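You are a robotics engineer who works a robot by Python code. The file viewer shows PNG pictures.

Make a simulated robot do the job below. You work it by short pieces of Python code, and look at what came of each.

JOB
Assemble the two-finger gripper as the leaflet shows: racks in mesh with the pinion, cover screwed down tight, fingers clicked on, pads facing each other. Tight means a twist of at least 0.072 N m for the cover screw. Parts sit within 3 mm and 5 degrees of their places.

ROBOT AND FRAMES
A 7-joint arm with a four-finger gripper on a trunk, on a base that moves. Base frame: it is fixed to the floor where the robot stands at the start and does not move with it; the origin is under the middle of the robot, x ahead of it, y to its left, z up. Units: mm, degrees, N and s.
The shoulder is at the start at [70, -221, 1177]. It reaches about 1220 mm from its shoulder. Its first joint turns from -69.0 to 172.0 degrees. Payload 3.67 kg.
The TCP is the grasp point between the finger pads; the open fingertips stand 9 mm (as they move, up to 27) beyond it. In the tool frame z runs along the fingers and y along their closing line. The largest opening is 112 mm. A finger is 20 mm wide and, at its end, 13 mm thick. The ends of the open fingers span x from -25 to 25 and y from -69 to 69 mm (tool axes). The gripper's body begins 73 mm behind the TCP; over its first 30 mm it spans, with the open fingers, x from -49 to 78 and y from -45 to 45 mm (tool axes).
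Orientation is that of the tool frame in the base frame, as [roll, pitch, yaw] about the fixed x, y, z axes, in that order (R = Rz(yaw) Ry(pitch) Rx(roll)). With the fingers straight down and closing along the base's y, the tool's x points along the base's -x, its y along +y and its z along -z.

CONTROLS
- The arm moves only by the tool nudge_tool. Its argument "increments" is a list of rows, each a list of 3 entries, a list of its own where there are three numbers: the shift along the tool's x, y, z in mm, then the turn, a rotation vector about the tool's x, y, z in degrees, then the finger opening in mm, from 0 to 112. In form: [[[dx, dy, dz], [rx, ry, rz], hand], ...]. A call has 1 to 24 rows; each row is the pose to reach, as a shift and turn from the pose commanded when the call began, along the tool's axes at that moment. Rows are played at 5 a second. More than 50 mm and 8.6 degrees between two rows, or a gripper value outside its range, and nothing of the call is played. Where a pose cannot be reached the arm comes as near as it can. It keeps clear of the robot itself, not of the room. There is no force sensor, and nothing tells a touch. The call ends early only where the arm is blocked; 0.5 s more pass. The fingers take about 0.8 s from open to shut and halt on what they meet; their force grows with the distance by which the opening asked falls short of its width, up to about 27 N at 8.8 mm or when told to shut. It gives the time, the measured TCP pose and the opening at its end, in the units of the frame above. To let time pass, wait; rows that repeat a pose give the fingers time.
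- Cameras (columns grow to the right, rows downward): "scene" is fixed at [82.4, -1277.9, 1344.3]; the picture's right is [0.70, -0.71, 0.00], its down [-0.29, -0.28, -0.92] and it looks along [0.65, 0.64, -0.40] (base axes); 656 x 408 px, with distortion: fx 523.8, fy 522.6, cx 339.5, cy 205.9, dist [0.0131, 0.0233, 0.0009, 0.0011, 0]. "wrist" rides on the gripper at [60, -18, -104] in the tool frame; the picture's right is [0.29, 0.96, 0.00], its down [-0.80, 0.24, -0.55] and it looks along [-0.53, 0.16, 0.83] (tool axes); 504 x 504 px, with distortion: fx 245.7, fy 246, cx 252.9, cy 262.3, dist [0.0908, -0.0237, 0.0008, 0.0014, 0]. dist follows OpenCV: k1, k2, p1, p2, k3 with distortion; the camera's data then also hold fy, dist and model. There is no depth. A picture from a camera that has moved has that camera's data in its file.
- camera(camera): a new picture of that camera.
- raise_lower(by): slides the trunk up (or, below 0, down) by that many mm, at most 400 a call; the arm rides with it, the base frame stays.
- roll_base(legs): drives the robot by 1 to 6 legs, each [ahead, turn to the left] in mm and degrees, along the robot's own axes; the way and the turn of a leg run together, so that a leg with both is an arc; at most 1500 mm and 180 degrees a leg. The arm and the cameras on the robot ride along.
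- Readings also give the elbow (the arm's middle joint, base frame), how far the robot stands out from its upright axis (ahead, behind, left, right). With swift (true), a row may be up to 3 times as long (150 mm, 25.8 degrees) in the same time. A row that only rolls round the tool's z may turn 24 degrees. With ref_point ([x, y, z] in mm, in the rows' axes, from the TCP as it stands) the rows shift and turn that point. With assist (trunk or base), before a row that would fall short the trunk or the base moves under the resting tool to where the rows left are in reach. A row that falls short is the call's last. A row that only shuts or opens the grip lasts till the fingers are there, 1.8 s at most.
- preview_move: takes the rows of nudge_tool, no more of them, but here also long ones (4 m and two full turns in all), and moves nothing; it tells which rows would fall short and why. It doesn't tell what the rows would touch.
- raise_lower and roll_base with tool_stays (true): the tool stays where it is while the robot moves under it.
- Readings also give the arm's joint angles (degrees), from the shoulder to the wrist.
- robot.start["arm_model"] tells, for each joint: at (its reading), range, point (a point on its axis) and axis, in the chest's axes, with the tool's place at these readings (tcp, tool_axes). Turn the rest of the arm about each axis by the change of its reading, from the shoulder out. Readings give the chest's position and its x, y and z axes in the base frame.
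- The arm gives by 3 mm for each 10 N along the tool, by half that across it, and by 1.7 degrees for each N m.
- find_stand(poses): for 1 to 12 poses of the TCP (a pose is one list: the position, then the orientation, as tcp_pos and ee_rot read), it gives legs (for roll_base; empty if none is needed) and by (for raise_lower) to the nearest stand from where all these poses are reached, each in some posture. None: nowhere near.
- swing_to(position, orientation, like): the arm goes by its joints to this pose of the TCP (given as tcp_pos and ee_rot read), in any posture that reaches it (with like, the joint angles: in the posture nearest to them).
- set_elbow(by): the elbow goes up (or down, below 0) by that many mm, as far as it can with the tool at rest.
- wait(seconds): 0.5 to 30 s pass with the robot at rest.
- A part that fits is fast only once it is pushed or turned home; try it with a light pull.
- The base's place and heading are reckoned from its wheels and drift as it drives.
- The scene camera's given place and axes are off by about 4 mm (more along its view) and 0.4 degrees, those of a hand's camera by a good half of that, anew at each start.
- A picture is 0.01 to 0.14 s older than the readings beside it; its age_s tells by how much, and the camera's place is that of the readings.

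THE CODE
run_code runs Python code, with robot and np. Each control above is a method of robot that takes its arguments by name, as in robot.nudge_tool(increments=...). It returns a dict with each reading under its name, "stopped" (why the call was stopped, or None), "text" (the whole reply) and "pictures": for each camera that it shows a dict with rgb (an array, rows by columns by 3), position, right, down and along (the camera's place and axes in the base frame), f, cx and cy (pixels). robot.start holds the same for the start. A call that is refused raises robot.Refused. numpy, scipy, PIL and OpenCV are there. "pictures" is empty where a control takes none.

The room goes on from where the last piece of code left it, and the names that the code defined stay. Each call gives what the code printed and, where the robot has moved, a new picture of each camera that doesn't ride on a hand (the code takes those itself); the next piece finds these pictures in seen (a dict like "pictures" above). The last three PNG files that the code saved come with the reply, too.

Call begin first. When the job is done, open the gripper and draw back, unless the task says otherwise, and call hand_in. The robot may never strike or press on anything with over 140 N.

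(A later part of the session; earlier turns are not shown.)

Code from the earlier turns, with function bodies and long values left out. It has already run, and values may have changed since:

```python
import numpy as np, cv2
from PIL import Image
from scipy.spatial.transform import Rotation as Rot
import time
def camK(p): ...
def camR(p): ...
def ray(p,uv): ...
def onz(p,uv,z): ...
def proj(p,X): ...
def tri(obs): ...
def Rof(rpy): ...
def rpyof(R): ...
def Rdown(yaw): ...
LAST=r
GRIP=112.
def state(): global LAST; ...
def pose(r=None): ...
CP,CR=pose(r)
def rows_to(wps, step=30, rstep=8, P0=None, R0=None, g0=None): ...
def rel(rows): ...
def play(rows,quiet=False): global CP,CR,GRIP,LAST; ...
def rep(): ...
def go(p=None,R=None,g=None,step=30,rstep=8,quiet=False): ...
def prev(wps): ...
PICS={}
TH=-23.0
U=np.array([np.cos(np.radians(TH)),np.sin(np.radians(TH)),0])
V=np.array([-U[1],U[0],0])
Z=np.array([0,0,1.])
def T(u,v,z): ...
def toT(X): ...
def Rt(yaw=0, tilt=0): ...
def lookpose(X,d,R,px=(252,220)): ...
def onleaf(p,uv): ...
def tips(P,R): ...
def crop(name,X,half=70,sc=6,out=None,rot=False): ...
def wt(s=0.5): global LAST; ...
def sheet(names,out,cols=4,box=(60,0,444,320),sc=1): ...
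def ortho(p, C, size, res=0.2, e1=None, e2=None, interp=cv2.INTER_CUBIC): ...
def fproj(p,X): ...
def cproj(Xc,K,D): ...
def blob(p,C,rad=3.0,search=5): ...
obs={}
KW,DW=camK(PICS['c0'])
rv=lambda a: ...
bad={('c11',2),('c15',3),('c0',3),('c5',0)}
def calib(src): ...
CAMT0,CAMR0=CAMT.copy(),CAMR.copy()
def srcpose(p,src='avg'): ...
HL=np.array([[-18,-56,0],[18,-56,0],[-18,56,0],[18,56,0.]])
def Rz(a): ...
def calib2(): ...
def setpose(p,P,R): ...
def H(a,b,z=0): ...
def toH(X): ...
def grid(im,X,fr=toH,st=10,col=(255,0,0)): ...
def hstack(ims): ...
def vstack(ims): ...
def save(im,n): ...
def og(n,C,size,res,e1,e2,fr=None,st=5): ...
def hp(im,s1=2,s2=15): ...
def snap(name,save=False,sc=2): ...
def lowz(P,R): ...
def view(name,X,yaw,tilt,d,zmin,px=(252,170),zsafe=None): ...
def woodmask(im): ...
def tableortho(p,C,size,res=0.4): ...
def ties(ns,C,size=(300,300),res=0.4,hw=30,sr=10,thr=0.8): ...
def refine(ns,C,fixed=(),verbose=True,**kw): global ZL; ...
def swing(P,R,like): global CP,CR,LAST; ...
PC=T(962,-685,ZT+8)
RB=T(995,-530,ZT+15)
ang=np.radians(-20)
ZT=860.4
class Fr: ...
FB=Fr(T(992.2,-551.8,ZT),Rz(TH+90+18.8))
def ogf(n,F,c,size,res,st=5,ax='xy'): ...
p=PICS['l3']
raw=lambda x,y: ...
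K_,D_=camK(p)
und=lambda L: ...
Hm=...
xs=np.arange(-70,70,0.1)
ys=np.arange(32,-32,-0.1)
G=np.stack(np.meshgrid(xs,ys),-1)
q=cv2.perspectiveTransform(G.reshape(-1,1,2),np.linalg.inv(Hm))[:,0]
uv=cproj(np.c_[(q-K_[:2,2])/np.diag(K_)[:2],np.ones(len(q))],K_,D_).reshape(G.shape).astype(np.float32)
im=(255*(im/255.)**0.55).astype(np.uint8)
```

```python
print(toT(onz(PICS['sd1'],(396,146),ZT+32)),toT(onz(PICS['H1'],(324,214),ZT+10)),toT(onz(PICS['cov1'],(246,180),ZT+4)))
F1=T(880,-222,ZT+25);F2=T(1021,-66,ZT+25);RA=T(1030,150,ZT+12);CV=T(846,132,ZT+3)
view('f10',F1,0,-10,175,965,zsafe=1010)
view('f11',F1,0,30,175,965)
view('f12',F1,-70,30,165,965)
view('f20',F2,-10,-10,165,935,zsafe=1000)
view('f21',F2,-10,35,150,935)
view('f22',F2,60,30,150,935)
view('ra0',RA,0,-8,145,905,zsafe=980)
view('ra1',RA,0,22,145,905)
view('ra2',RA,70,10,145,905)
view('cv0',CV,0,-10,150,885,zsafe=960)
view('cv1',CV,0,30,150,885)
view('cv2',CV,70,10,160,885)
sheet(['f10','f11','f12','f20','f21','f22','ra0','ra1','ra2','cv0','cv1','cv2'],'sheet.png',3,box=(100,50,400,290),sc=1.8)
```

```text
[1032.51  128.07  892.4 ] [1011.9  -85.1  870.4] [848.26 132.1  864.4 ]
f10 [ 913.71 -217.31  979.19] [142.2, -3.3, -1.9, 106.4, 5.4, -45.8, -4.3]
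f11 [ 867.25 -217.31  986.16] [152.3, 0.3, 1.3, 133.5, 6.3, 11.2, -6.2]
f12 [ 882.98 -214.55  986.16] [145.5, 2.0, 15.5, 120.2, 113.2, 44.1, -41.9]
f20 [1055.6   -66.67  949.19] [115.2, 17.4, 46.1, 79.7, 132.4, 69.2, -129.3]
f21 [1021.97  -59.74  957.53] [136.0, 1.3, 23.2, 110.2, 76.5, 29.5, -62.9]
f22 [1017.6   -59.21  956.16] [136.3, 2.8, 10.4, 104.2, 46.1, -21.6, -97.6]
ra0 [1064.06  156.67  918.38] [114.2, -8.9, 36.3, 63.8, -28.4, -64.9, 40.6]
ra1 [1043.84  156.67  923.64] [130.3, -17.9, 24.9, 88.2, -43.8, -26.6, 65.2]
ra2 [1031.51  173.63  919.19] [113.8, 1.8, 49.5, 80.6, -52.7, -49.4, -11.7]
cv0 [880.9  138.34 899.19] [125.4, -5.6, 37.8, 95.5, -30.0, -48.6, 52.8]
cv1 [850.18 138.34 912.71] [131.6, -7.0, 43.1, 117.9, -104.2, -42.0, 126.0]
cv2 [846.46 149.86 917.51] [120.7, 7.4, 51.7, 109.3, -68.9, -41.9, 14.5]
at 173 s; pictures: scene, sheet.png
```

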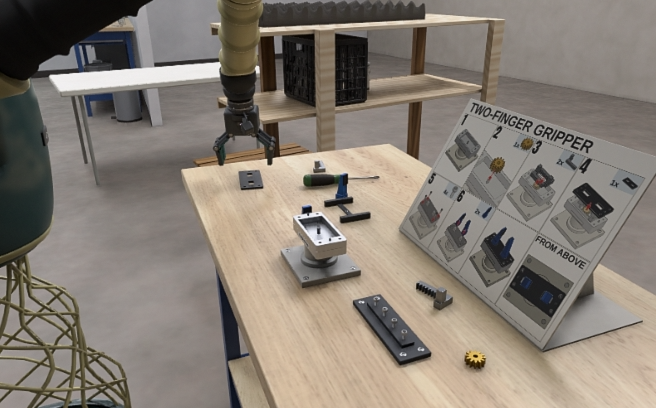

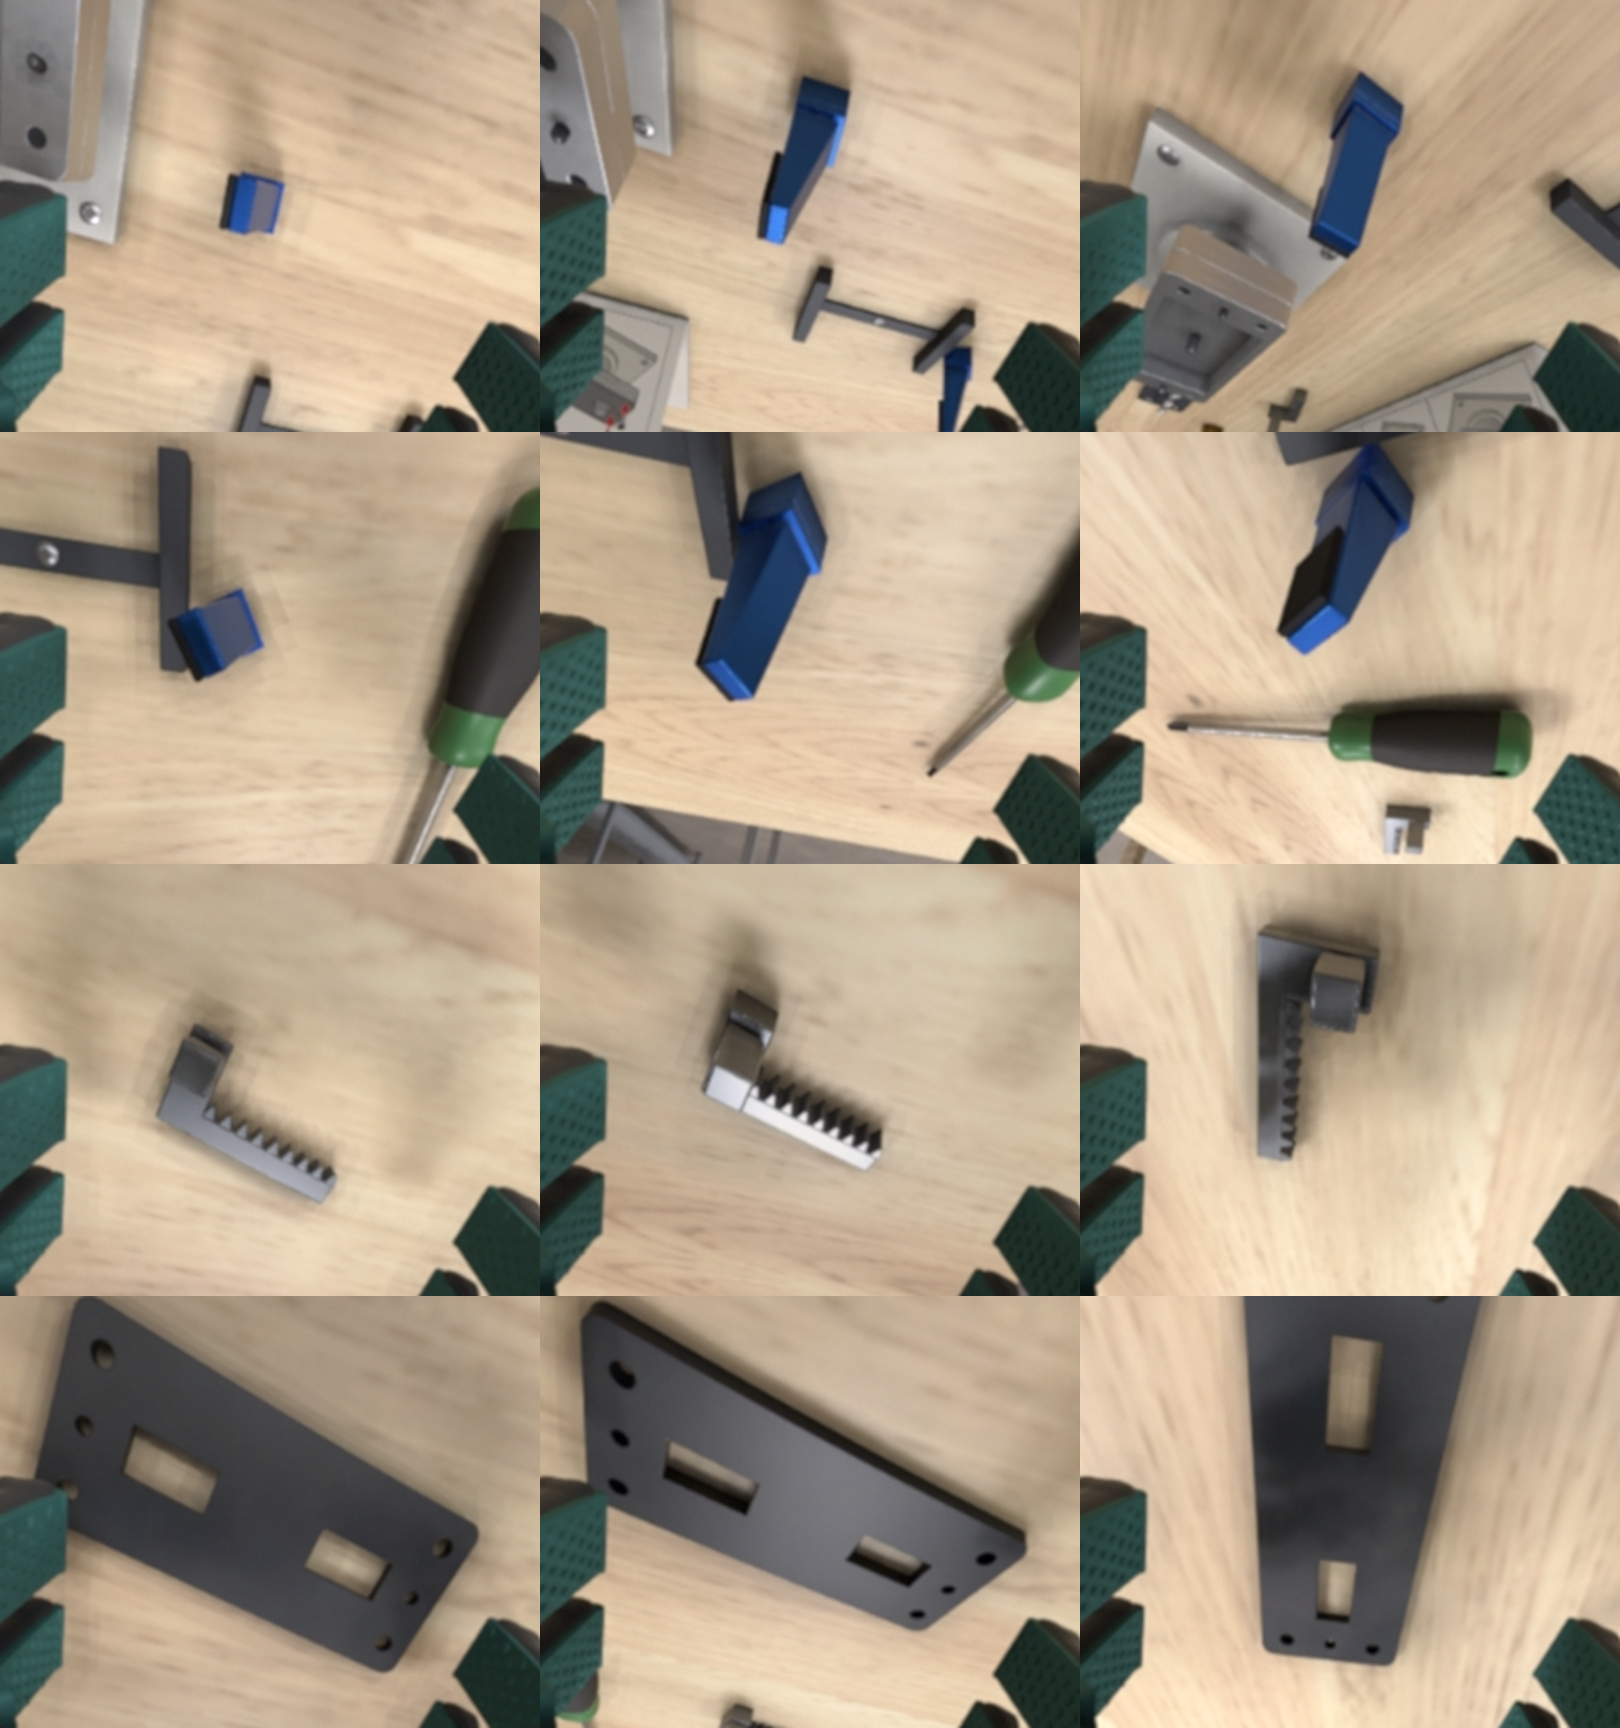

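```python
from scipy.sparse import lil_matrix
t0=time.time()
MC=T(930,-280,ZT);MS=(1100,480);MR=0.4
allv=[n for n in PICS if n not in('l1','l2','l3','g30','g0')]
def match(gb,ga,y,x,hw=30,sr=8,thr=0.8):
    c=cv2.matchTemplate(gb[y-hw-sr:y+hw+sr+1,x-hw-sr:x+hw+sr+1],ga[y-hw:y+hw+1,x-hw:x+hw+1],cv2.TM_CCOEFF_NORMED)
    j,k=np.unravel_index(c.argmax(),c.shape)
    if c.max()<thr or min(j,k)==0 or max(j,k)==2*sr:return
    gr=np.array([c[j,k+1]-c[j,k-1],c[j+1,k]-c[j-1,k]])/2
    hxy=(c[j+1,k+1]+c[j-1,k-1]-c[j+1,k-1]-c[j-1,k+1])/4
    Hs=-np.array([[c[j,k+1]+c[j,k-1]-2*c[j,k],hxy],[hxy,c[j+1,k]+c[j-1,k]-2*c[j,k]]])
    if np.linalg.eigvalsh(Hs).min()<1e-3:return
    d=np.linalg.solve(Hs,gr)
    if np.abs(d).max()>1.5:return
    return (-V*(k-sr+d[0])-U*(j-sr+d[1]))*MR,np.linalg.cholesky(Hs/(1.02-c.max())*8).T@np.array([-V,-U])/MR
def tortho(p):
    # ortho on the mosaic grid, only near the camera
    c=toT(p['position']+camR(p)[:,2]*60);m=toT(MC)
    cy=int(round((m[0]-c[0])/MR));cx=int(round((m[1]-c[1])/MR))
    C=MC-V*cx*MR-U*cy*MR;C[2]=ZT
    g,M,X=tableortho(p,C,(480,480),MR)
    d=X-p['position'];M&=(np.linalg.norm(d,axis=2)<330)&(np.hypot(d[...,0],d[...,1])<1.7*np.abs(d[...,2]))
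    NY,NX=int(round(MS[1]/MR))+1,int(round(MS[0]/MR))+1
    G=np.zeros((NY,NX),np.float32);MM=np.zeros((NY,NX),bool)
    y0=NY//2+cy-600;x0=NX//2+cx-600
    ys,xs=slice(max(0,y0),min(NY,y0+1201)),slice(max(0,x0),min(NX,x0+1201))
    G[ys,xs]=g[ys.start-y0:ys.stop-y0,xs.start-x0:xs.stop-x0];MM[ys,xs]=M[ys.start-y0:ys.stop-y0,xs.start-x0:xs.stop-x0]
    return G,MM
def mxy(y,x):
    X=MC-V*(x-int(round(MS[0]/MR))//2)*MR-U*(y-int(round(MS[1]/MR))//2)*MR;X[2]=ZT;return X
def valid(M,hw=32):
    return cv2.erode(M.astype(np.uint8),np.ones((2*hw+1,2*hw+1)),borderValue=0)>0
O={n:tortho(PICS[n]) for n in allv};VL={n:valid(O[n][1]) for n in allv}
rng=np.random.default_rng(0);ts=[]
for y in range(45,1160,45):
    for x in range(45,2710,45):
        L=[n for n in allv if VL[n][y,x]]
        if len(L)<2:continue
        L=list(rng.permutation(L))
        for a,b in zip(L,L[1:]+L[:1] if len(L)>2 else L[1:]):
            m=match(O[b][0],O[a][0],y,x)
            if m: ts.append((str(a),str(b),mxy(y,x),mxy(y,x)+m[0],m[1]))
print(len(allv),len(ts),time.time()-t0)
ns=allv
ia=np.array([ns.index(t[0]) for t in ts]);ib=np.array([ns.index(t[1]) for t in ts]);Wt=np.array([t[4] for t in ts])
da=np.array([(t[2]-PICS[t[0]]['position'])@camR(PICS[t[0]]) for t in ts]);db=np.array([(t[3]-PICS[t[1]]['position'])@camR(PICS[t[1]]) for t in ts])
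pri=[srcpose(PICS[n]) for n in ns];P0=np.array([a for a,b in pri]);R0=np.array([b for a,b in pri])
hk=[k for k in obs if k not in bad];hi=np.array([ns.index(k[0]) for k in hk]);hj=np.array([k[1] for k in hk]);huv=np.array([obs[k] for k in hk])
sg=np.array([.45]*3+[.08]*3);NG=12
def unp(x):
    E=x[NG:].reshape(-1,6)*sg;R=Rot.from_rotvec(np.radians(E[:,3:])).as_matrix()@R0
    return CAMT0+x[:3]*3,CAMR0@rv(x[3:6]*.4),T(861,-352,936.5)+x[6:9]*10,Rz(TH+x[9]*5),ZT+x[10]*10,1+x[11]*0.003,P0+E[:,:3],R,E
def f(x):
    t,Rc,O_,RH_,z,sc,P,R,E=unp(x);c=P+R@t;RC=R@Rc
    def hit(i,d):
        d=np.einsum('nij,nj->ni',RC[i],d);return c[i]+d*((z-c[i,2])/d[:,2])[:,None]
    r=np.einsum('nij,nj->ni',Wt,hit(ia,da)-hit(ib,db));r=r/(1+(r**2).sum(1,keepdims=True)/4)**.25
    Hh=(O_+sc*HL@RH_.T)[hj];uv=cproj(np.einsum('nj,nji->ni',Hh-c[hi],RC[hi]),KW,DW)
    return np.r_[x,r.ravel(),((uv-huv)/0.15).ravel()]
x=np.zeros(NG+6*len(ns))
for it in range(4):
    r0=f(x);J=np.stack([(f(x+1e-4*e)-r0)/1e-4 for e in np.eye(len(x))],1);x=x-np.linalg.solve(J.T@J,J.T@r0)
t,Rc,O_,RH_,z,sc,P,R,E=unp(x);sd=np.sqrt(np.diag(np.linalg.inv(J.T@J)))
print(t,x[3:6]*.4,toT(O_),x[9]*5,z,sc,'sd',sd[:3]*3,sd[3:6]*.4,sd[6:11]*10);print(E.std(0),np.std(r0[len(x):-2*len(hk)]),np.std(r0[-2*len(hk):]),time.time()-t0)
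```

```text
code13:10: RuntimeWarning: overflow encountered in cast
  uv=fproj(p,X.reshape(-1,3)).reshape(ny,nx,2).astype(np.float32)
code18:8: RuntimeWarning: overflow encountered in cast
  im,X=ortho(p,C,size,res);uv=fproj(p,X.reshape(-1,3)).reshape(X.shape[:2]+(2,)).astype(np.float32)
46 2363 71.9864604473114
[  60.87  -14.83 -105.31] [ 0.07 -0.36 -0.14] [ 860.94 -352.16  936.37] -0.10855125559126377 860.5491470108948 0.9986321489918065 sd [0.11 0.11 0.27] [0.02 0.02 0.02] [0.1  0.1  0.28 0.05 0.26]
[0.59 0.47 0.33 0.07 0.1  0.06] 3.0484226546739635 0.9998366632109329 73.57861113548279
at 173 s; pictures: none, as the robot has not moved
```

```python
r0=f(x);rr=np.linalg.norm(r0[len(x):-2*len(hk)].reshape(-1,2),axis=1)
print(np.percentile(rr,[10,50,75,90,95,99,100]))
for i,n in enumerate(ns):
    m=(ia==i)|(ib==i);print(n,m.sum(),np.percentile(rr[m],[50,90]).round(1) if m.any() else '',end=' | ')
k=np.argsort(-rr)[:15]
for i in k: print(ts[i][0],ts[i][1],toT(ts[i][2]),toT(ts[i][3]-ts[i][2]),rr[i].round(1),np.linalg.svd(Wt[i])[1])
```

```text
[0.54 3.35 4.93 6.34 6.91 7.88 9.99]
pin1 62 [1.6 3.5] | scr1 84 [1.  4.5] | rackB1 78 [2.3 4.5] | hou1 162 [2.3 4.8] | H1 127 [2.3 6.8] | sd1 106 [3.8 5.7] | cov1 68 [1.4 7. ] | c0 155 [2.  4.8] | c1 56 [1.5 4.2] | c2 202 [3.6 5.9] | c3 136 [4.1 6.1] | c4 150 [4.3 7.1] | c5 130 [4.2 6.5] | c6 161 [4.4 6.7] | c7 121 [3.6 5.6] | c8 195 [4.8 7.3] | c9 52 [3.7 5.3] | c10 139 [4.  6.7] | c11 152 [4.1 6.8] | c12 133 [4.5 7.2] | c13 170 [4.  5.7] | c14 193 [4.4 7.3] | c15 155 [1.9 4.5] | s0 74 [1.2 4.3] | s1 9 [0.9 3. ] | s2 55 [1.  3.3] | s3 78 [1.4 4.7] | s4 111 [4.2 5.9] | p0 60 [1.9 3.8] | p1 58 [1.6 3.3] | p2 46 [3.3 4. ] | rb0 80 [2.3 4.6] | rb1 46 [2.1 4.1] | rb2 59 [3. 4.] | f10 164 [1.7 4.2] | f11 119 [1.7 3.5] | f12 139 [2.8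 5.4] | f20 118 [3.1 6.7] | f21 62 [1.3 5.3] | f22 80 [6.4 7.2] | ra0 94 [0.9 6.5] | ra1 83 [0.8 5.9] | ra2 97 [6.3 7.6] | cv0 52 [0.8 7.1] | cv1 26 [2.5 6.4] | cv2 29 [6.3 7. ] | c11 c8 [1026.  -342.   860.4] [-0.36 -0.32  0.  ] 10.0 [10.28  2.52]
c14 c4 [ 738.  -360.   860.4] [-0.4   0.02  0.  ] 9.0 [11.52  3.13]
c8 c12 [1026.  -342.   860.4] [0.35 0.09 0.  ] 8.9 [7.96 1.78]
c14 c4 [ 738.  -378.   860.4] [-0.41  0.02  0.  ] 8.5 [10.27  2.98]
cv0 ra2 [918.  162.  860.4] [0.02 0.07 0.  ] 8.4 [9.15 2.25]
c14 c6 [ 756.  -486.   860.4] [-0.37 -0.36  0.  ] 8.4 [10.89  1.45]
c4 c11 [ 738.  -360.   860.4] [0.4  0.02 0.  ] 8.3 [9.94 2.59]
ra2 cv0 [936.  144.  860.4] [-0.17  0.03  0.  ] 8.3 [9.48 2.31]
c10 s4 [ 774.  -486.   860.4] [-0.3  -0.22  0.  ] 8.3 [11.53  1.55]
cov1 ra2 [936.  144.  860.4] [-0.41 -0.79  0.  ] 8.1 [9.06 2.55]
c3 c14 [ 756.  -342.   860.4] [ 0.45 -0.13  0.  ] 8.1 [14.03  3.44]
c8 c10 [1008.  -360.   860.4] [-0.03 -0.33  0.  ] 8.1 [7.84 2.38]
c5 c11 [ 720.  -342.   860.4] [ 0.38 -0.16  0.  ] 8.1 [8.37 2.99]
c4 c14 [ 738.  -414.   860.4] [0.46 0.23 0.  ] 8.1 [9.41 1.99]
c4 c14 [ 720.  -414.   860.4] [0.53 0.23 0.  ] 8.0 [8.13 2.17]
at 173 s; pictures: none, as the robot has not moved
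```

```python
def f(x,wts):
    t,Rc,O_,RH_,z,sc,P,R,E=unp(x);c=P+R@t;RC=R@Rc
    def hit(i,d):
        d=np.einsum('nij,nj->ni',RC[i],d);return c[i]+d*((z-c[i,2])/d[:,2])[:,None]
    r=np.einsum('nij,nj->ni',Wt,hit(ia,da)-hit(ib,db))*wts[:,None]
    Hh=(O_+sc*HL@RH_.T)[hj];uv=cproj(np.einsum('nj,nji->ni',Hh-c[hi],RC[hi]),KW,DW)
    return np.r_[x,r.ravel(),((uv-huv)/0.15).ravel()]
x=np.zeros(NG+6*len(ns));wts=np.ones(len(ts))
for it in range(5):
    r0=f(x,wts);J=np.stack([(f(x+1e-4*e,wts)-r0)/1e-4 for e in np.eye(len(x))],1);x=x-np.linalg.solve(J.T@J,J.T@r0)
    rr=np.linalg.norm(f(x,np.ones(len(ts)))[len(x):-2*len(hk)].reshape(-1,2),axis=1);wts=1/np.sqrt(1+rr**2/2)
t,Rc,O_,RH_,z,sc,P,R,E=unp(x);sd=np.sqrt(np.diag(np.linalg.inv(J.T@J)))
print(t,x[3:6]*.4,toT(O_),x[9]*5,z,sc,'sd',sd[:3]*3,sd[3:6]*.4,sd[6:11]*10);print(E.std(0),np.percentile(rr,[50,90,99]),np.std(r0[-2*len(hk):]))
CAMT,CAMR,HO,RH,ZT=t,Rc,O_,RH_,z;A_,B_=RH[:,0],RH[:,1];FH=Fr(HO,RH)
for i,n in enumerate(ns): setpose(PICS[n],P[i],R[i])
for a in ('cam','tcp','cmd'):
    D=np.array([toT(PICS[n]['P']-srcpose(PICS[n],a)[0]) for n in ns]);Dr=np.array([toT(np.degrees(Rot.from_matrix(PICS[n]['R']@srcpose(PICS[n],a)[1].T).as_rotvec())) for n in ns])
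    print(a,D.mean(0),D.std(0),Dr.mean(0),Dr.std(0))
```

```text
[  61.14  -15.89 -105.27] [-0.18 -0.    0.15] [ 860.92 -352.14  936.53] -0.18258621237240327 860.334688459762 0.9985963962055008 sd [0.1  0.1  0.26] [0.02 0.02 0.02] [0.09 0.09 0.27 0.04 0.26]
[0.39 0.41 0.38 0.04 0.04 0.04] [0.46 0.95 1.91] 0.6608831953398404
cam [0.07 0.03 0.01] [0.58 0.55 0.52] [ 0. -0. -0.] [0.05 0.06 0.05]
tcp [-0.07 -0.03 -0.01] [0.56 0.58 0.63] [-0.   -0.01  0.  ] [0.06 0.05 0.06]
cmd [-0.78 -0.13  0.36] [0.76 0.83 0.88] [0.07 0.03 0.03] [0.14 0.12 0.11]
at 173 s; pictures: none, as the robot has not moved
```

```python
import warnings;warnings.filterwarnings('ignore')
SG=None
for n in ns:
    g,M=tortho(PICS[n]);wgt=np.minimum(cv2.distanceTransform(M.astype(np.uint8),cv2.DIST_L2,3)/12,1)/((PICS[n]['position'][2]-ZT)/150)**3
    if SG is None:SG=np.zeros_like(g);SW=np.zeros_like(g)
    SG+=g*wgt;SW+=wgt
MAP=SG/(SW+1e-6);MAPM=SW>0.03;MAPV=valid(MAPM,30)
save(np.clip(128+MAP*2500,0,255).astype(np.uint8)[::2,::2],'o.png')
del O,VL
def locate(name,holes=(),verbose=True,zh=0):
    p=PICS[name];P0,R0=srcpose(p);setpose(p,P0,R0)
    g,M=tortho(p);vv=valid(M,26)&MAPV;ts=[]
    for y in range(40,1160,26):
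        for x in range(40,2710,26):
            if vv[y,x]:
                m=match(MAP,g,y,x,hw=25,sr=7)
                if m: ts.append(((mxy(y,x)-p['position'])@camR(p),mxy(y,x)+m[0],m[1]*0.7))
    if len(ts)<4: print('few ties',len(ts));return p
    d0=np.array([a for a,b,c in ts]);Xb=np.array([b for a,b,c in ts]);Wt=np.array([c for a,b,c in ts])
    sg=np.array([.5]*3+[.07]*3);hob=[]
    def f(x,wts):
        R=rv(x[3:]*sg[3:])@R0;c=P0+x[:3]*sg[:3]+R@CAMT;d=d0@(R@CAMR).T
        r=np.einsum('nij,nj->ni',Wt,c+d*((ZT-c[2])/d[:,2])[:,None]-Xb)*wts[:,None]
        return np.concatenate([x,r.ravel()]+[(cproj((X-c)[None]@R@CAMR,KW,DW)[0]-uv)/0.15 for X,uv in hob])
    x=np.zeros(6);wts=np.ones(len(ts))
    for it in range(6):
        r0=f(x,wts);J=np.stack([(f(x+1e-4*e,wts)-r0)/1e-4 for e in np.eye(6)],1);x=x-np.linalg.solve(J.T@J,J.T@r0)
        rr=np.linalg.norm(f(x,np.ones(len(ts)))[6:6+2*len(ts)].reshape(-1,2),axis=1);wts=1/np.sqrt(1+rr**2)
        setpose(p,P0+x[:3]*sg[:3],rv(x[3:]*sg[3:])@R0)
        if it==2:
            for j in holes:
                X=FH(HL[j]+[0,0,zh]);uv,c,r_,ct=blob(p,X,search=1.5)
                if verbose:print(' hole',j,FH.inv(c)[:2]-HL[j][:2],round(r_,2),round(ct,2))
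                if np.linalg.norm(c-X)<0.7 and 2.3<r_<2.95:hob.append((X,uv))
    if verbose:print(name,'ties',len(ts),'med',np.median(rr).round(2),'corr',toT(x[:3]*sg[:3]),'true-cmd',toT(p['P']-p['cmd'][0]),np.degrees(toT(Rot.from_matrix(p['R']@p['cmd'][1].T).as_rotvec())))
    return p
t0=time.time();locate('g30');locate('g0');locate('c3',range(4));print(time.time()-t0)
```

```text
g30 ties 216 med 0.33 corr [-0.45 -0.41 -0.39] true-cmd [-2.52  0.61  1.65] [0.18 0.06 0.04]
g0 ties 226 med 0.39 corr [-0.3  -0.36 -0.47] true-cmd [-2.31  0.53  1.48] [0.18 0.1  0.04]
 hole 0 [-0.14  0.19] 2.62 0.26
 hole 1 [-0.14  0.25] 2.62 0.36
 hole 2 [-0.12 -0.21] 2.56 0.26
 hole 3 [-0.06 -0.06] 2.52 0.3
c3 ties 281 med 0.37 corr [ 0.09 -0.1  -0.17] true-cmd [-1.37 -0.32  1.13] [ 0.19  0.19 -0.01]
3.849607229232788
at 173 s; pictures: o.png
```

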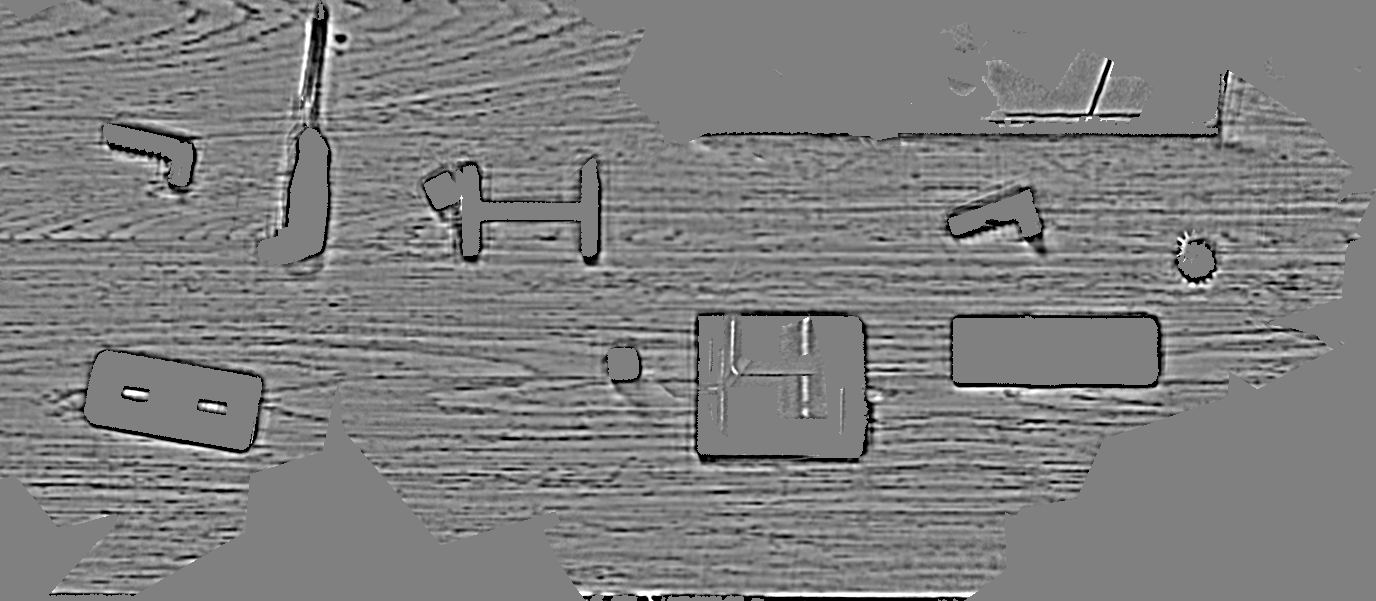

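```python
HL=HL*0.9975
go(CP+Z*120);go(T(800,-300,1150),Rt(0,0))
swing(T(800,-300,1150),Rt(0,0),[160,25,5,120,-35,-50,22])
go(T(876,-352,1000));go(T(876,-352,985))
def chk(n='t',holes=(),**k):
    snap(n);return locate(n,holes,**k)
chk()
for d in [(0,0,0),(0.5,0,0),(0.5,0,0),(-0.5,0,0),(0,0.5,0),(0,-0.5,0),(0,0,-2),(0,0,-2),(0,0,-5),(0,0,2),(0,0,-2)]:
    go(CP+T(*d),quiet=True);print(d,end=' ');chk()
wt(1);chk()
```

```text
tcp [ 837.3 -191.4 1037.4] err [-0.42  1.39 -0.11] rot err [ 0.07 -0.07  0.  ] gap 111.6 q [127.1, 11.6, 58.6, 109.0, -60.2, -51.0, 9.4]
tcp [ 619.1 -588.  1150.9] err [-0.08  0.74  0.9 ] rot err [ 0.24 -0.21 -0.1 ] gap 111.6 q [160.1, 47.6, 27.3, 122.3, -54.8, -70.8, 43.7]
tcp [ 619.3 -588.8 1149.7] err [ 0.12 -0.06 -0.3 ] rot err [0.04 0.09 0.1 ] gap 111.6 q [166.4, 35.0, 14.5, 122.1, -43.6, -60.2, 33.1]
tcp [ 669.9 -667.  1001.3] err [ 1.08 -0.7   1.3 ] rot err [0.04 0.09 0.1 ] gap 111.6 q [149.0, 34.8, 10.8, 114.8, -51.2, -47.9, 30.4]
tcp [ 669.  -667.8  984.5] err [ 0.18 -1.5  -0.5 ] rot err [-0.05  0.13  0.1 ] gap 111.6 q [147.6, 35.0, 10.8, 115.0, -52.5, -46.6, 31.4]
t ties 298 med 0.28 corr [0.55 0.61 0.49] true-cmd [0.81 0.09 0.16] [-0.08  0.04  0.03]
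(0, 0, 0) t ties 303 med 0.3 corr [0.47 0.72 0.63] true-cmd [ 0.96  0.11 -0.01] [-0.07  0.05  0.03]
(0.5, 0, 0) t ties 303 med 0.32 corr [0.48 0.81 0.71] true-cmd [ 0.62  0.1  -0.14] [-0.06  0.06  0.03]
(0.5, 0, 0) t ties 302 med 0.3 corr [0.51 0.17 0.2 ] true-cmd [ 0.52  0.54 -0.59] [-0.07  0.07  0.03]
(-0.5, 0, 0) t ties 301 med 0.28 corr [-0.12  0.59 -0.71] true-cmd [ 0.48  0.49 -0.99] [-0.07  0.06  0.03]
(0, 0.5, 0) t ties 302 med 0.29 corr [-0.12  0.55 -0.72] true-cmd [ 0.45  0.   -0.96] [-0.08  0.06  0.03]
(0, -0.5, 0) t ties 306 med 0.3 corr [ 0.24 -0.15  0.84] true-cmd [ 0.62 -0.02 -0.26] [-0.08  0.07  0.03]
(0, 0, -2) t ties 307 med 0.3 corr [-0.07 -0.35 -0.2 ] true-cmd [ 0.01 -0.4  -0.56] [-0.06  0.07  0.02]
(0, 0, -2) t ties 292 med 0.3 corr [ 0.04 -0.28 -0.66] true-cmd [ 0.43 -0.48 -0.58] [-0.07  0.08  0.03]
(0, 0, -5) t ties 292 med 0.3 corr [-0.37  0.13  0.06] true-cmd [ 0.35  0.08 -0.56] [-0.09  0.12  0.03]
(0, 0, 2) t ties 287 med 0.3 corr [-0.08  0.07  0.33] true-cmd [ 0.64 -0.35 -0.17] [-0.07  0.05  0.03]
(0, 0, -2) t ties 289 med 0.31 corr [-0.76  0.04 -0.63] true-cmd [-0.24 -0.11 -0.43] [-0.09  0.1   0.02]
t ties 287 med 0.3 corr [-0.76  0.02 -0.58] true-cmd [-0.25 -0.08 -0.37] [-0.08  0.08  0.03]
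at 188 s; pictures: scene
```

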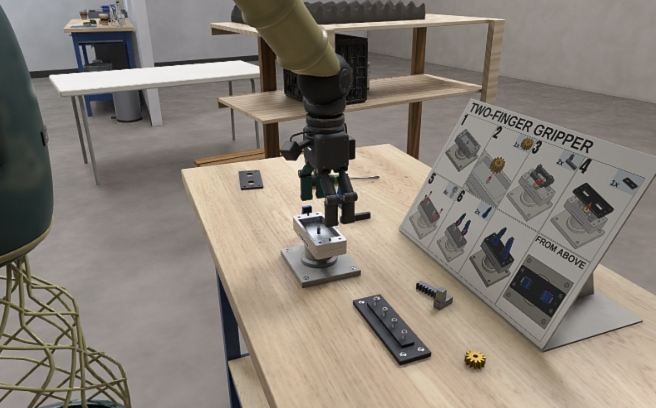

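```python
go(T(780,-400,1010))
for g in [70,57,40,27,12,0]:
    go(g=g,quiet=True);wt();snap('g%d'%g);print(g,LAST['finger_gap'])
def toolpic(n):
    p=dict(PICS[n]);p['position']=CAMT;p['right'],p['down'],p['along']=CAMR.T;PICS['_t']=p;return '_t'
ims=[]
for g in [70,57,40,27,12,0]:
    im,X=ortho(PICS[toolpic('g%d'%g)],np.array([25,0,10.]),(100,50),0.125,np.array([0,1.,0]),np.array([0,0,1.]));ims.append(grid(im,X,lambda X:X,5))
save(vstack([hstack(ims[i:i+2]) for i in (0,2,4)]),'o.png')
```

```text
tcp [ 561.2 -673.4 1009.5] err [-0.5  -0.43 -0.5 ] rot err [ 0.15 -0.17  0.1 ] gap 111.6 q [162.0, 40.2, -0.5, 125.9, -56.6, -47.0, 30.3]
70 70.6
57 57.3
40 40.6
27 27.2
12 12.4
0 0.0
at 196 s; pictures: scene, o.png
```

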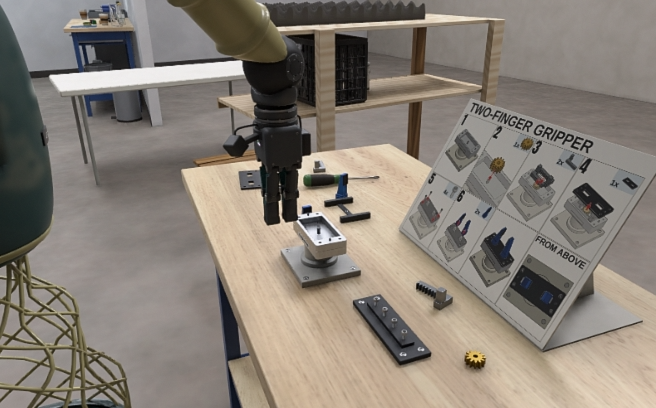

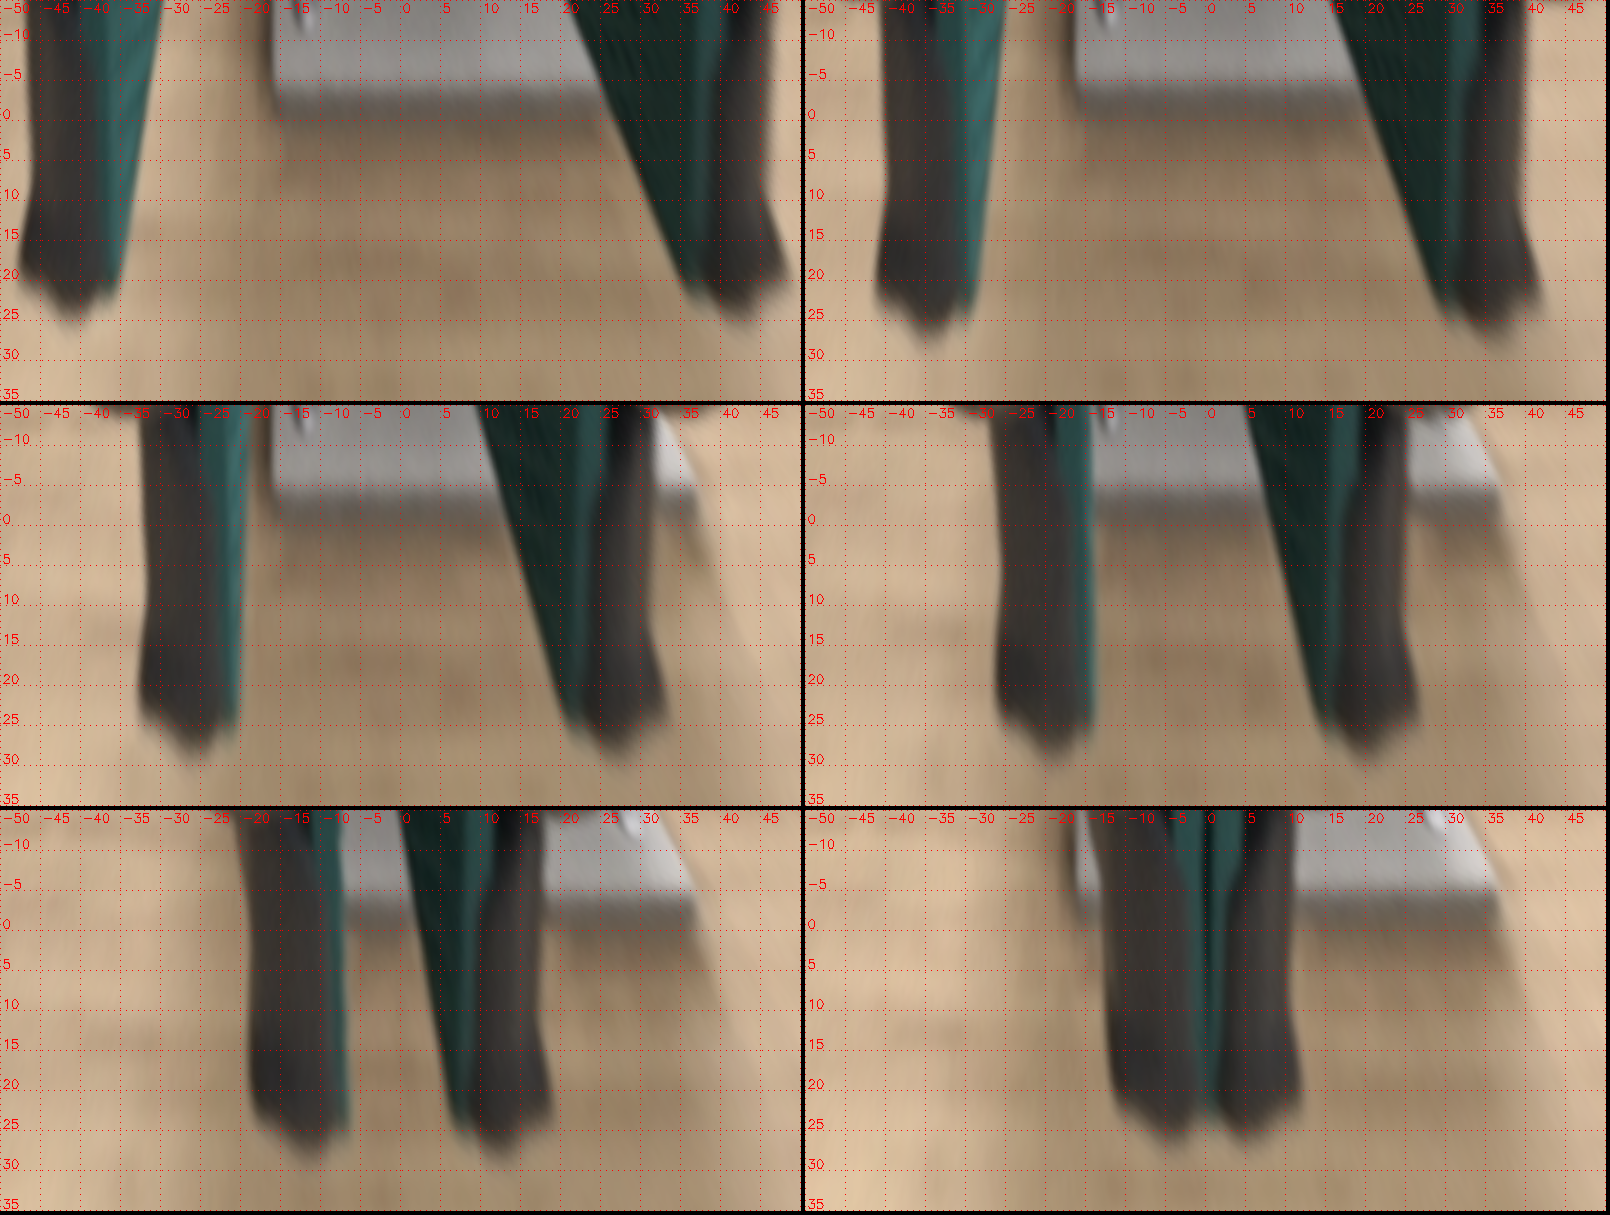

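```python
def tipz(g): return np.interp(g,[0,12,27,40,57,70,112],[24.7,26.1,26.9,26.6,24.9,22.4,9])
def yellow(im):
    f=im.astype(np.float32)+3;return np.clip(((f[...,0]+f[...,1])/2-f[...,2])/((f[...,0]+f[...,1])/2),0,1)
def pinfit(n,C,e1=None,e2=None):
    p=PICS[n];C=np.array(C,float);uv,c,r_,ct=blob(p,C,3.3,2.5)
    im,X=ortho(p,c,(32,32),0.1,e1,e2);d=toT(X-c);r=np.hypot(d[...,0],d[...,1]);th=np.arctan2(d[...,1],d[...,0])
    y=yellow(im);m=(r>11)&(r<13);y=y-y[m].mean()
    ph=np.degrees(np.angle((y*np.exp(12j*th))[m].sum()))/12
    return c,ph,r_
for n in ['p0','p1','p2','pin1']:
    c,ph,r_=pinfit(n,T(962.2,-685,ZT+12));print(n,toT(c),round(ph,1),round(r_,2))
def servo(P,R,n='t',tol=0.35,it=4,holes=(),rtol=0.3):
    # bring the true tool pose to P,R
    for i in range(it+1):
        p=chk(n,holes,verbose=False);e=P-p['P'];er=Rot.from_matrix(R@p['R'].T).as_rotvec()
        if (np.linalg.norm(e[:2])<tol and abs(e[2])<max(0.6,tol) and np.degrees(np.linalg.norm(er))<rtol) or i==it:break
        k=1 if i==0 else 0.8
        go(CP+k*e,Rot.from_rotvec(k*er).as_matrix()@CR,quiet=True)
    print('servo',i,'left',toT(e),np.degrees(toT(er)));return p
PC=T(962.2,-685,ZT+12);Rg=Rt(-19,0)
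Pg=PC-Rg@np.array([15,0,tipz(27)-4.5])
go(np.r_[Pg[:2],1010],Rg,42);go(Pg+Z*25)
p=servo(Pg+Z*25,Rg,'t');c,ph,r_=pinfit('t',PC);print(toT(c),ph,r_)
save(cv2.resize(p['rgb'],None,fx=2,fy=2,interpolation=cv2.INTER_CUBIC),'w.png')
```

```text
p0 [ 962.23 -685.08  872.33] -4.2 2.89
p1 [ 962.02 -685.01  872.33] 10.4 3.25
p2 [ 962.48 -684.56  872.33] -4.4 3.19
pin1 [ 962.37 -684.76  872.33] -3.8 3.25
tcp [  630.4 -1016.7  1011.3] err [ 1.19 -0.16  1.3 ] rot err [ 0.28  0.01 -0.  ] gap 41.4 q [140.3, 47.8, 5.3, 76.4, -44.3, -63.7, 11.3]
tcp [  629.7 -1018.2   918.5] err [ 0.49 -1.66 -1.23] rot err [ 0.21  0.08 -0.  ] gap 41.4 q [132.7, 49.2, 7.0, 76.7, -45.7, -57.0, 12.0]
servo 1 left [-0.13 -0.3  -0.44] [-0.09 -0.14 -0.11]
[ 962.3  -684.81  872.33] -3.521934440463227 3.136870865762754
at 202 s; pictures: scene, w.png
```

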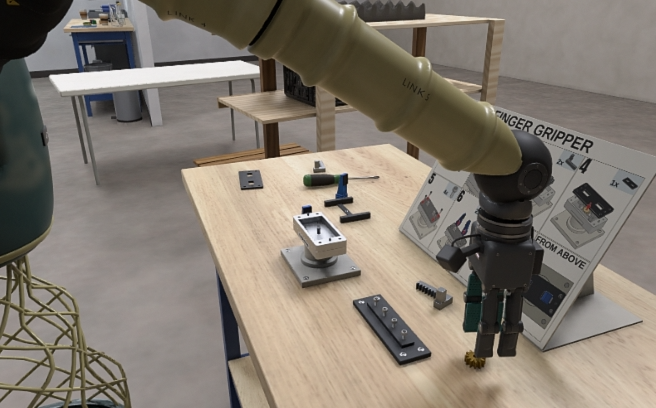

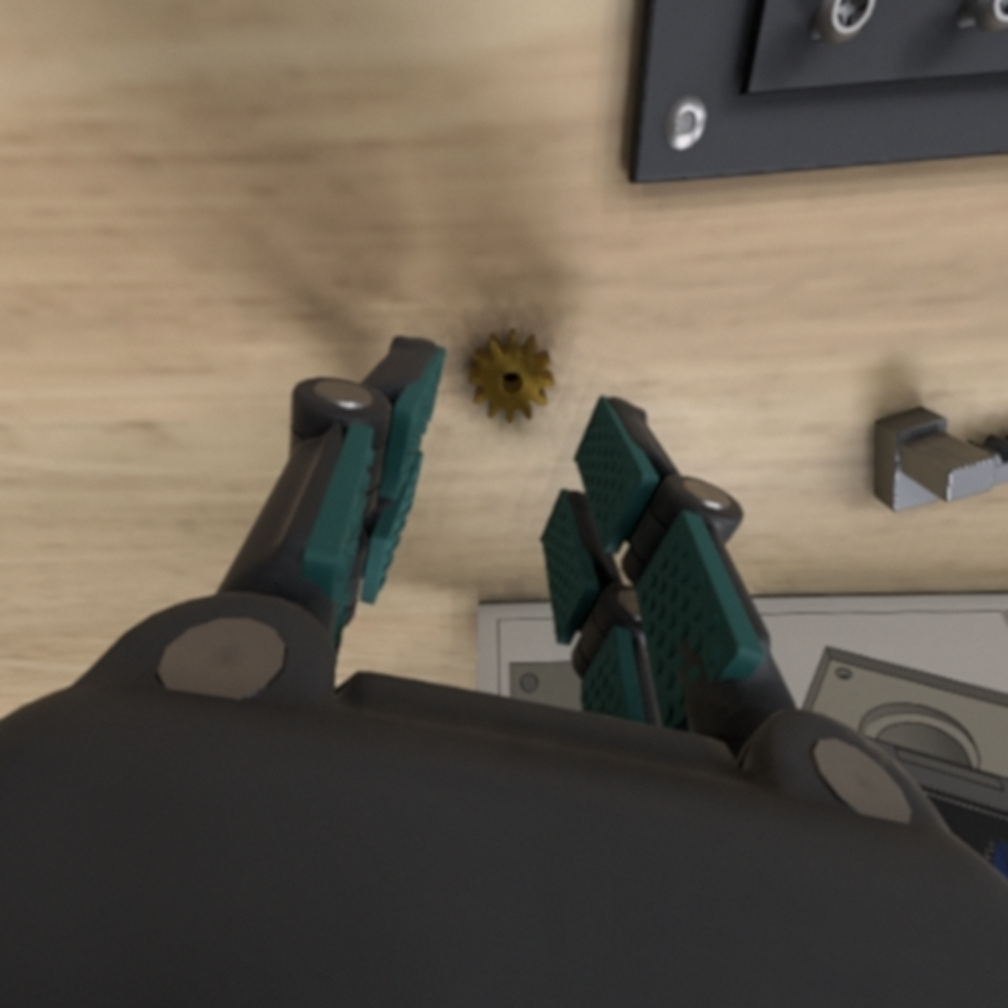

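```python
PC=T(962.3,-684.85,ZT+12);Pg=PC-Rg@np.array([15,0,tipz(27)-5])
go(CP-Z*25,step=10,quiet=True);servo(Pg,Rg)
def grip(g,n=4,steps=1):
    g0=GRIP
    play([(CP,CR,g0+(g-g0)*(i+1)/steps) for i in range(steps)]+[(CP,CR,g)]*n,True);print('gap',LAST['finger_gap'])
grip(30,2);grip(20,4,4)
p=chk('pg');c,ph,r_=pinfit('pg',PC);print(toT(c),ph,r_,'in tool',(c-p['P'])@p['R'])
def wsave(n,out='w.png',box=(130,100,390,360),sc=4):
    im=Image.fromarray(PICS[n]['rgb']).crop(box);im.resize((im.width*sc,im.height*sc),Image.BICUBIC).save(out)
wsave('pg')
```

```text
servo 4 left [-0.14 -0.08  0.69] [ 0.39  0.11 -0.28]
gap 29.7
gap 26.7
pg ties 94 med 0.3 corr [-0.45 -0.47  0.14] true-cmd [ 0.36 -0.28 -0.49] [ 0.08 -0.13  0.18]
[ 961.37 -684.52  872.33] -4.716583009992072 3.1706301819441607 in tool [15.71  0.3  21.21]
at 208 s; pictures: scene, w.png
```

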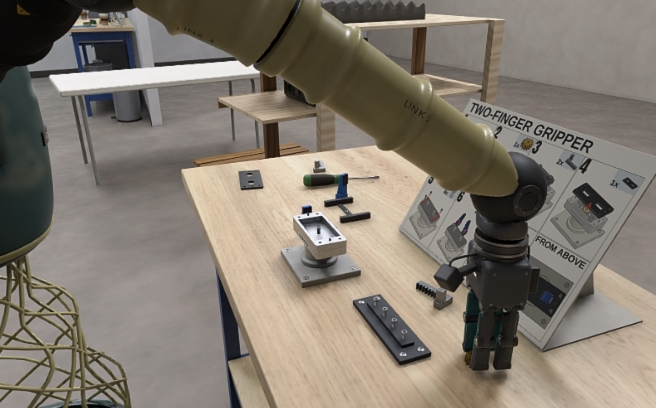

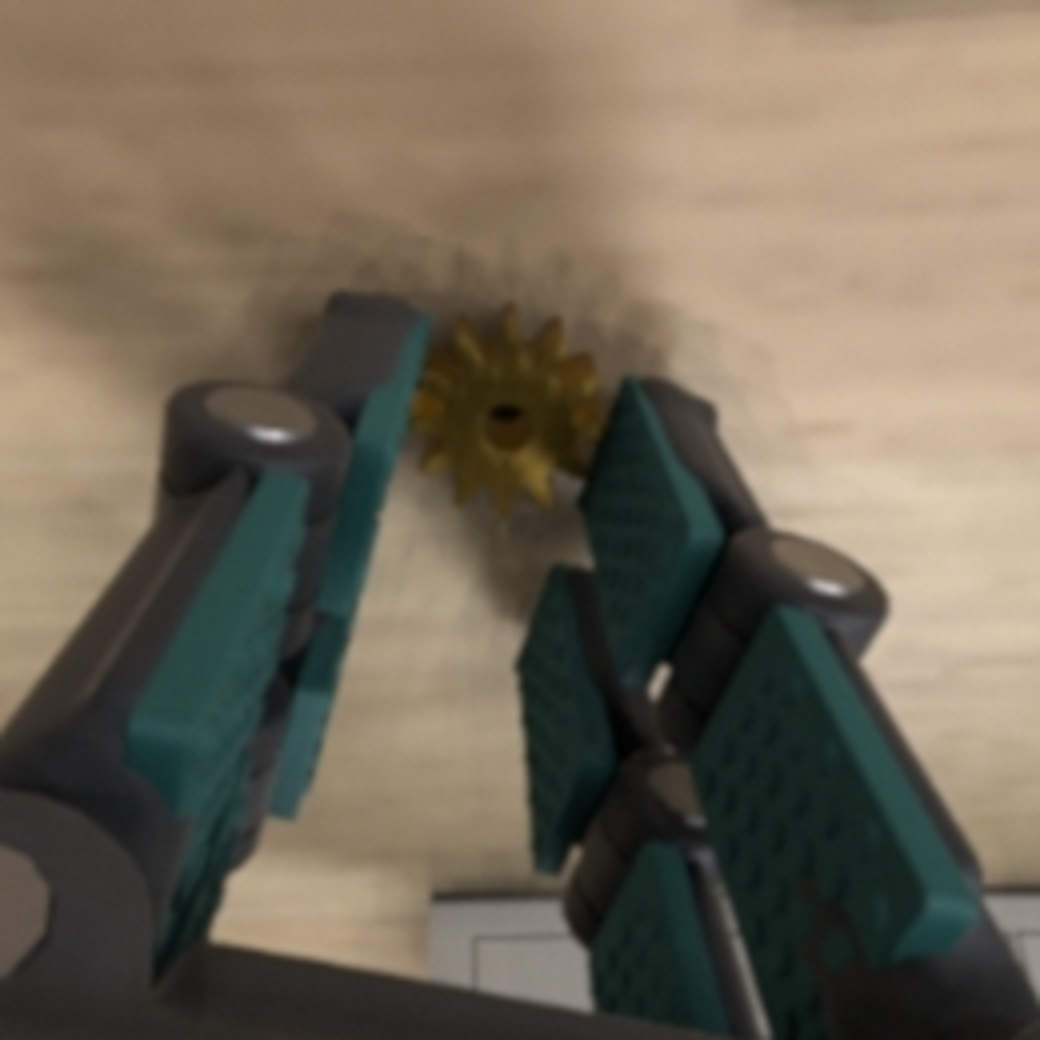

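```python
pg=PICS['pg']
go(CP+Z*20,step=10,quiet=True);go(np.r_[CP[:2],1020],quiet=True)
PINt=(c-pg['P'])@pg['R']
# teeth are 15 deg off the tool x axis: hold the tool 15 deg off the housing axis
Rp=Rt(-15.2,0)
go(FH(0,0,60)-Rp@PINt,Rp);go(FH(0,0,30)-Rp@PINt,Rp)
p=chk('t',range(4))
ex,ey,ez=np.eye(3)
def tog(n,c,size,res=0.08,st=5,e1=ey,e2=-ex):
    im,X=ortho(PICS[toolpic(n)],np.array(c,float),size,res,e1,e2);im=(255*(im/255.)**0.7).astype(np.uint8);return grid(im,X,lambda X:X,st)
save(hstack([tog(n,[15,0,21.2],(44,44),0.06) for n in ['pg','t']]),'o.png');wsave('t',box=(80,40,430,390),sc=3)
```

```text
tcp [ 667.6 -670.8 1017.7] err [ 0.55 -0.32 -0.04] rot err [-0.08  0.06  0.  ] gap 26.7 q [151.5, 32.5, 8.0, 114.9, -46.9, -47.1, 42.0]
tcp [ 668.  -668.4  987.4] err [ 0.95  2.08 -0.34] rot err [-0.02  0.14  0.  ] gap 26.7 q [148.8, 31.5, 7.3, 115.2, -47.9, -43.7, 42.8]
 hole 0 [-0.28  0.16] 2.6 0.54
 hole 1 [-0.41 -0.93] 2.98 1.15
 hole 2 [0.02 0.21] 2.52 0.2
 hole 3 [0.15 0.15] 2.43 0.28
t ties 219 med 0.3 corr [-0.03  0.08 -0.3 ] true-cmd [ 0.01  0.83 -0.82] [-0.16  0.07  0.  ]
at 215 s; pictures: scene, o.png, w.png
```

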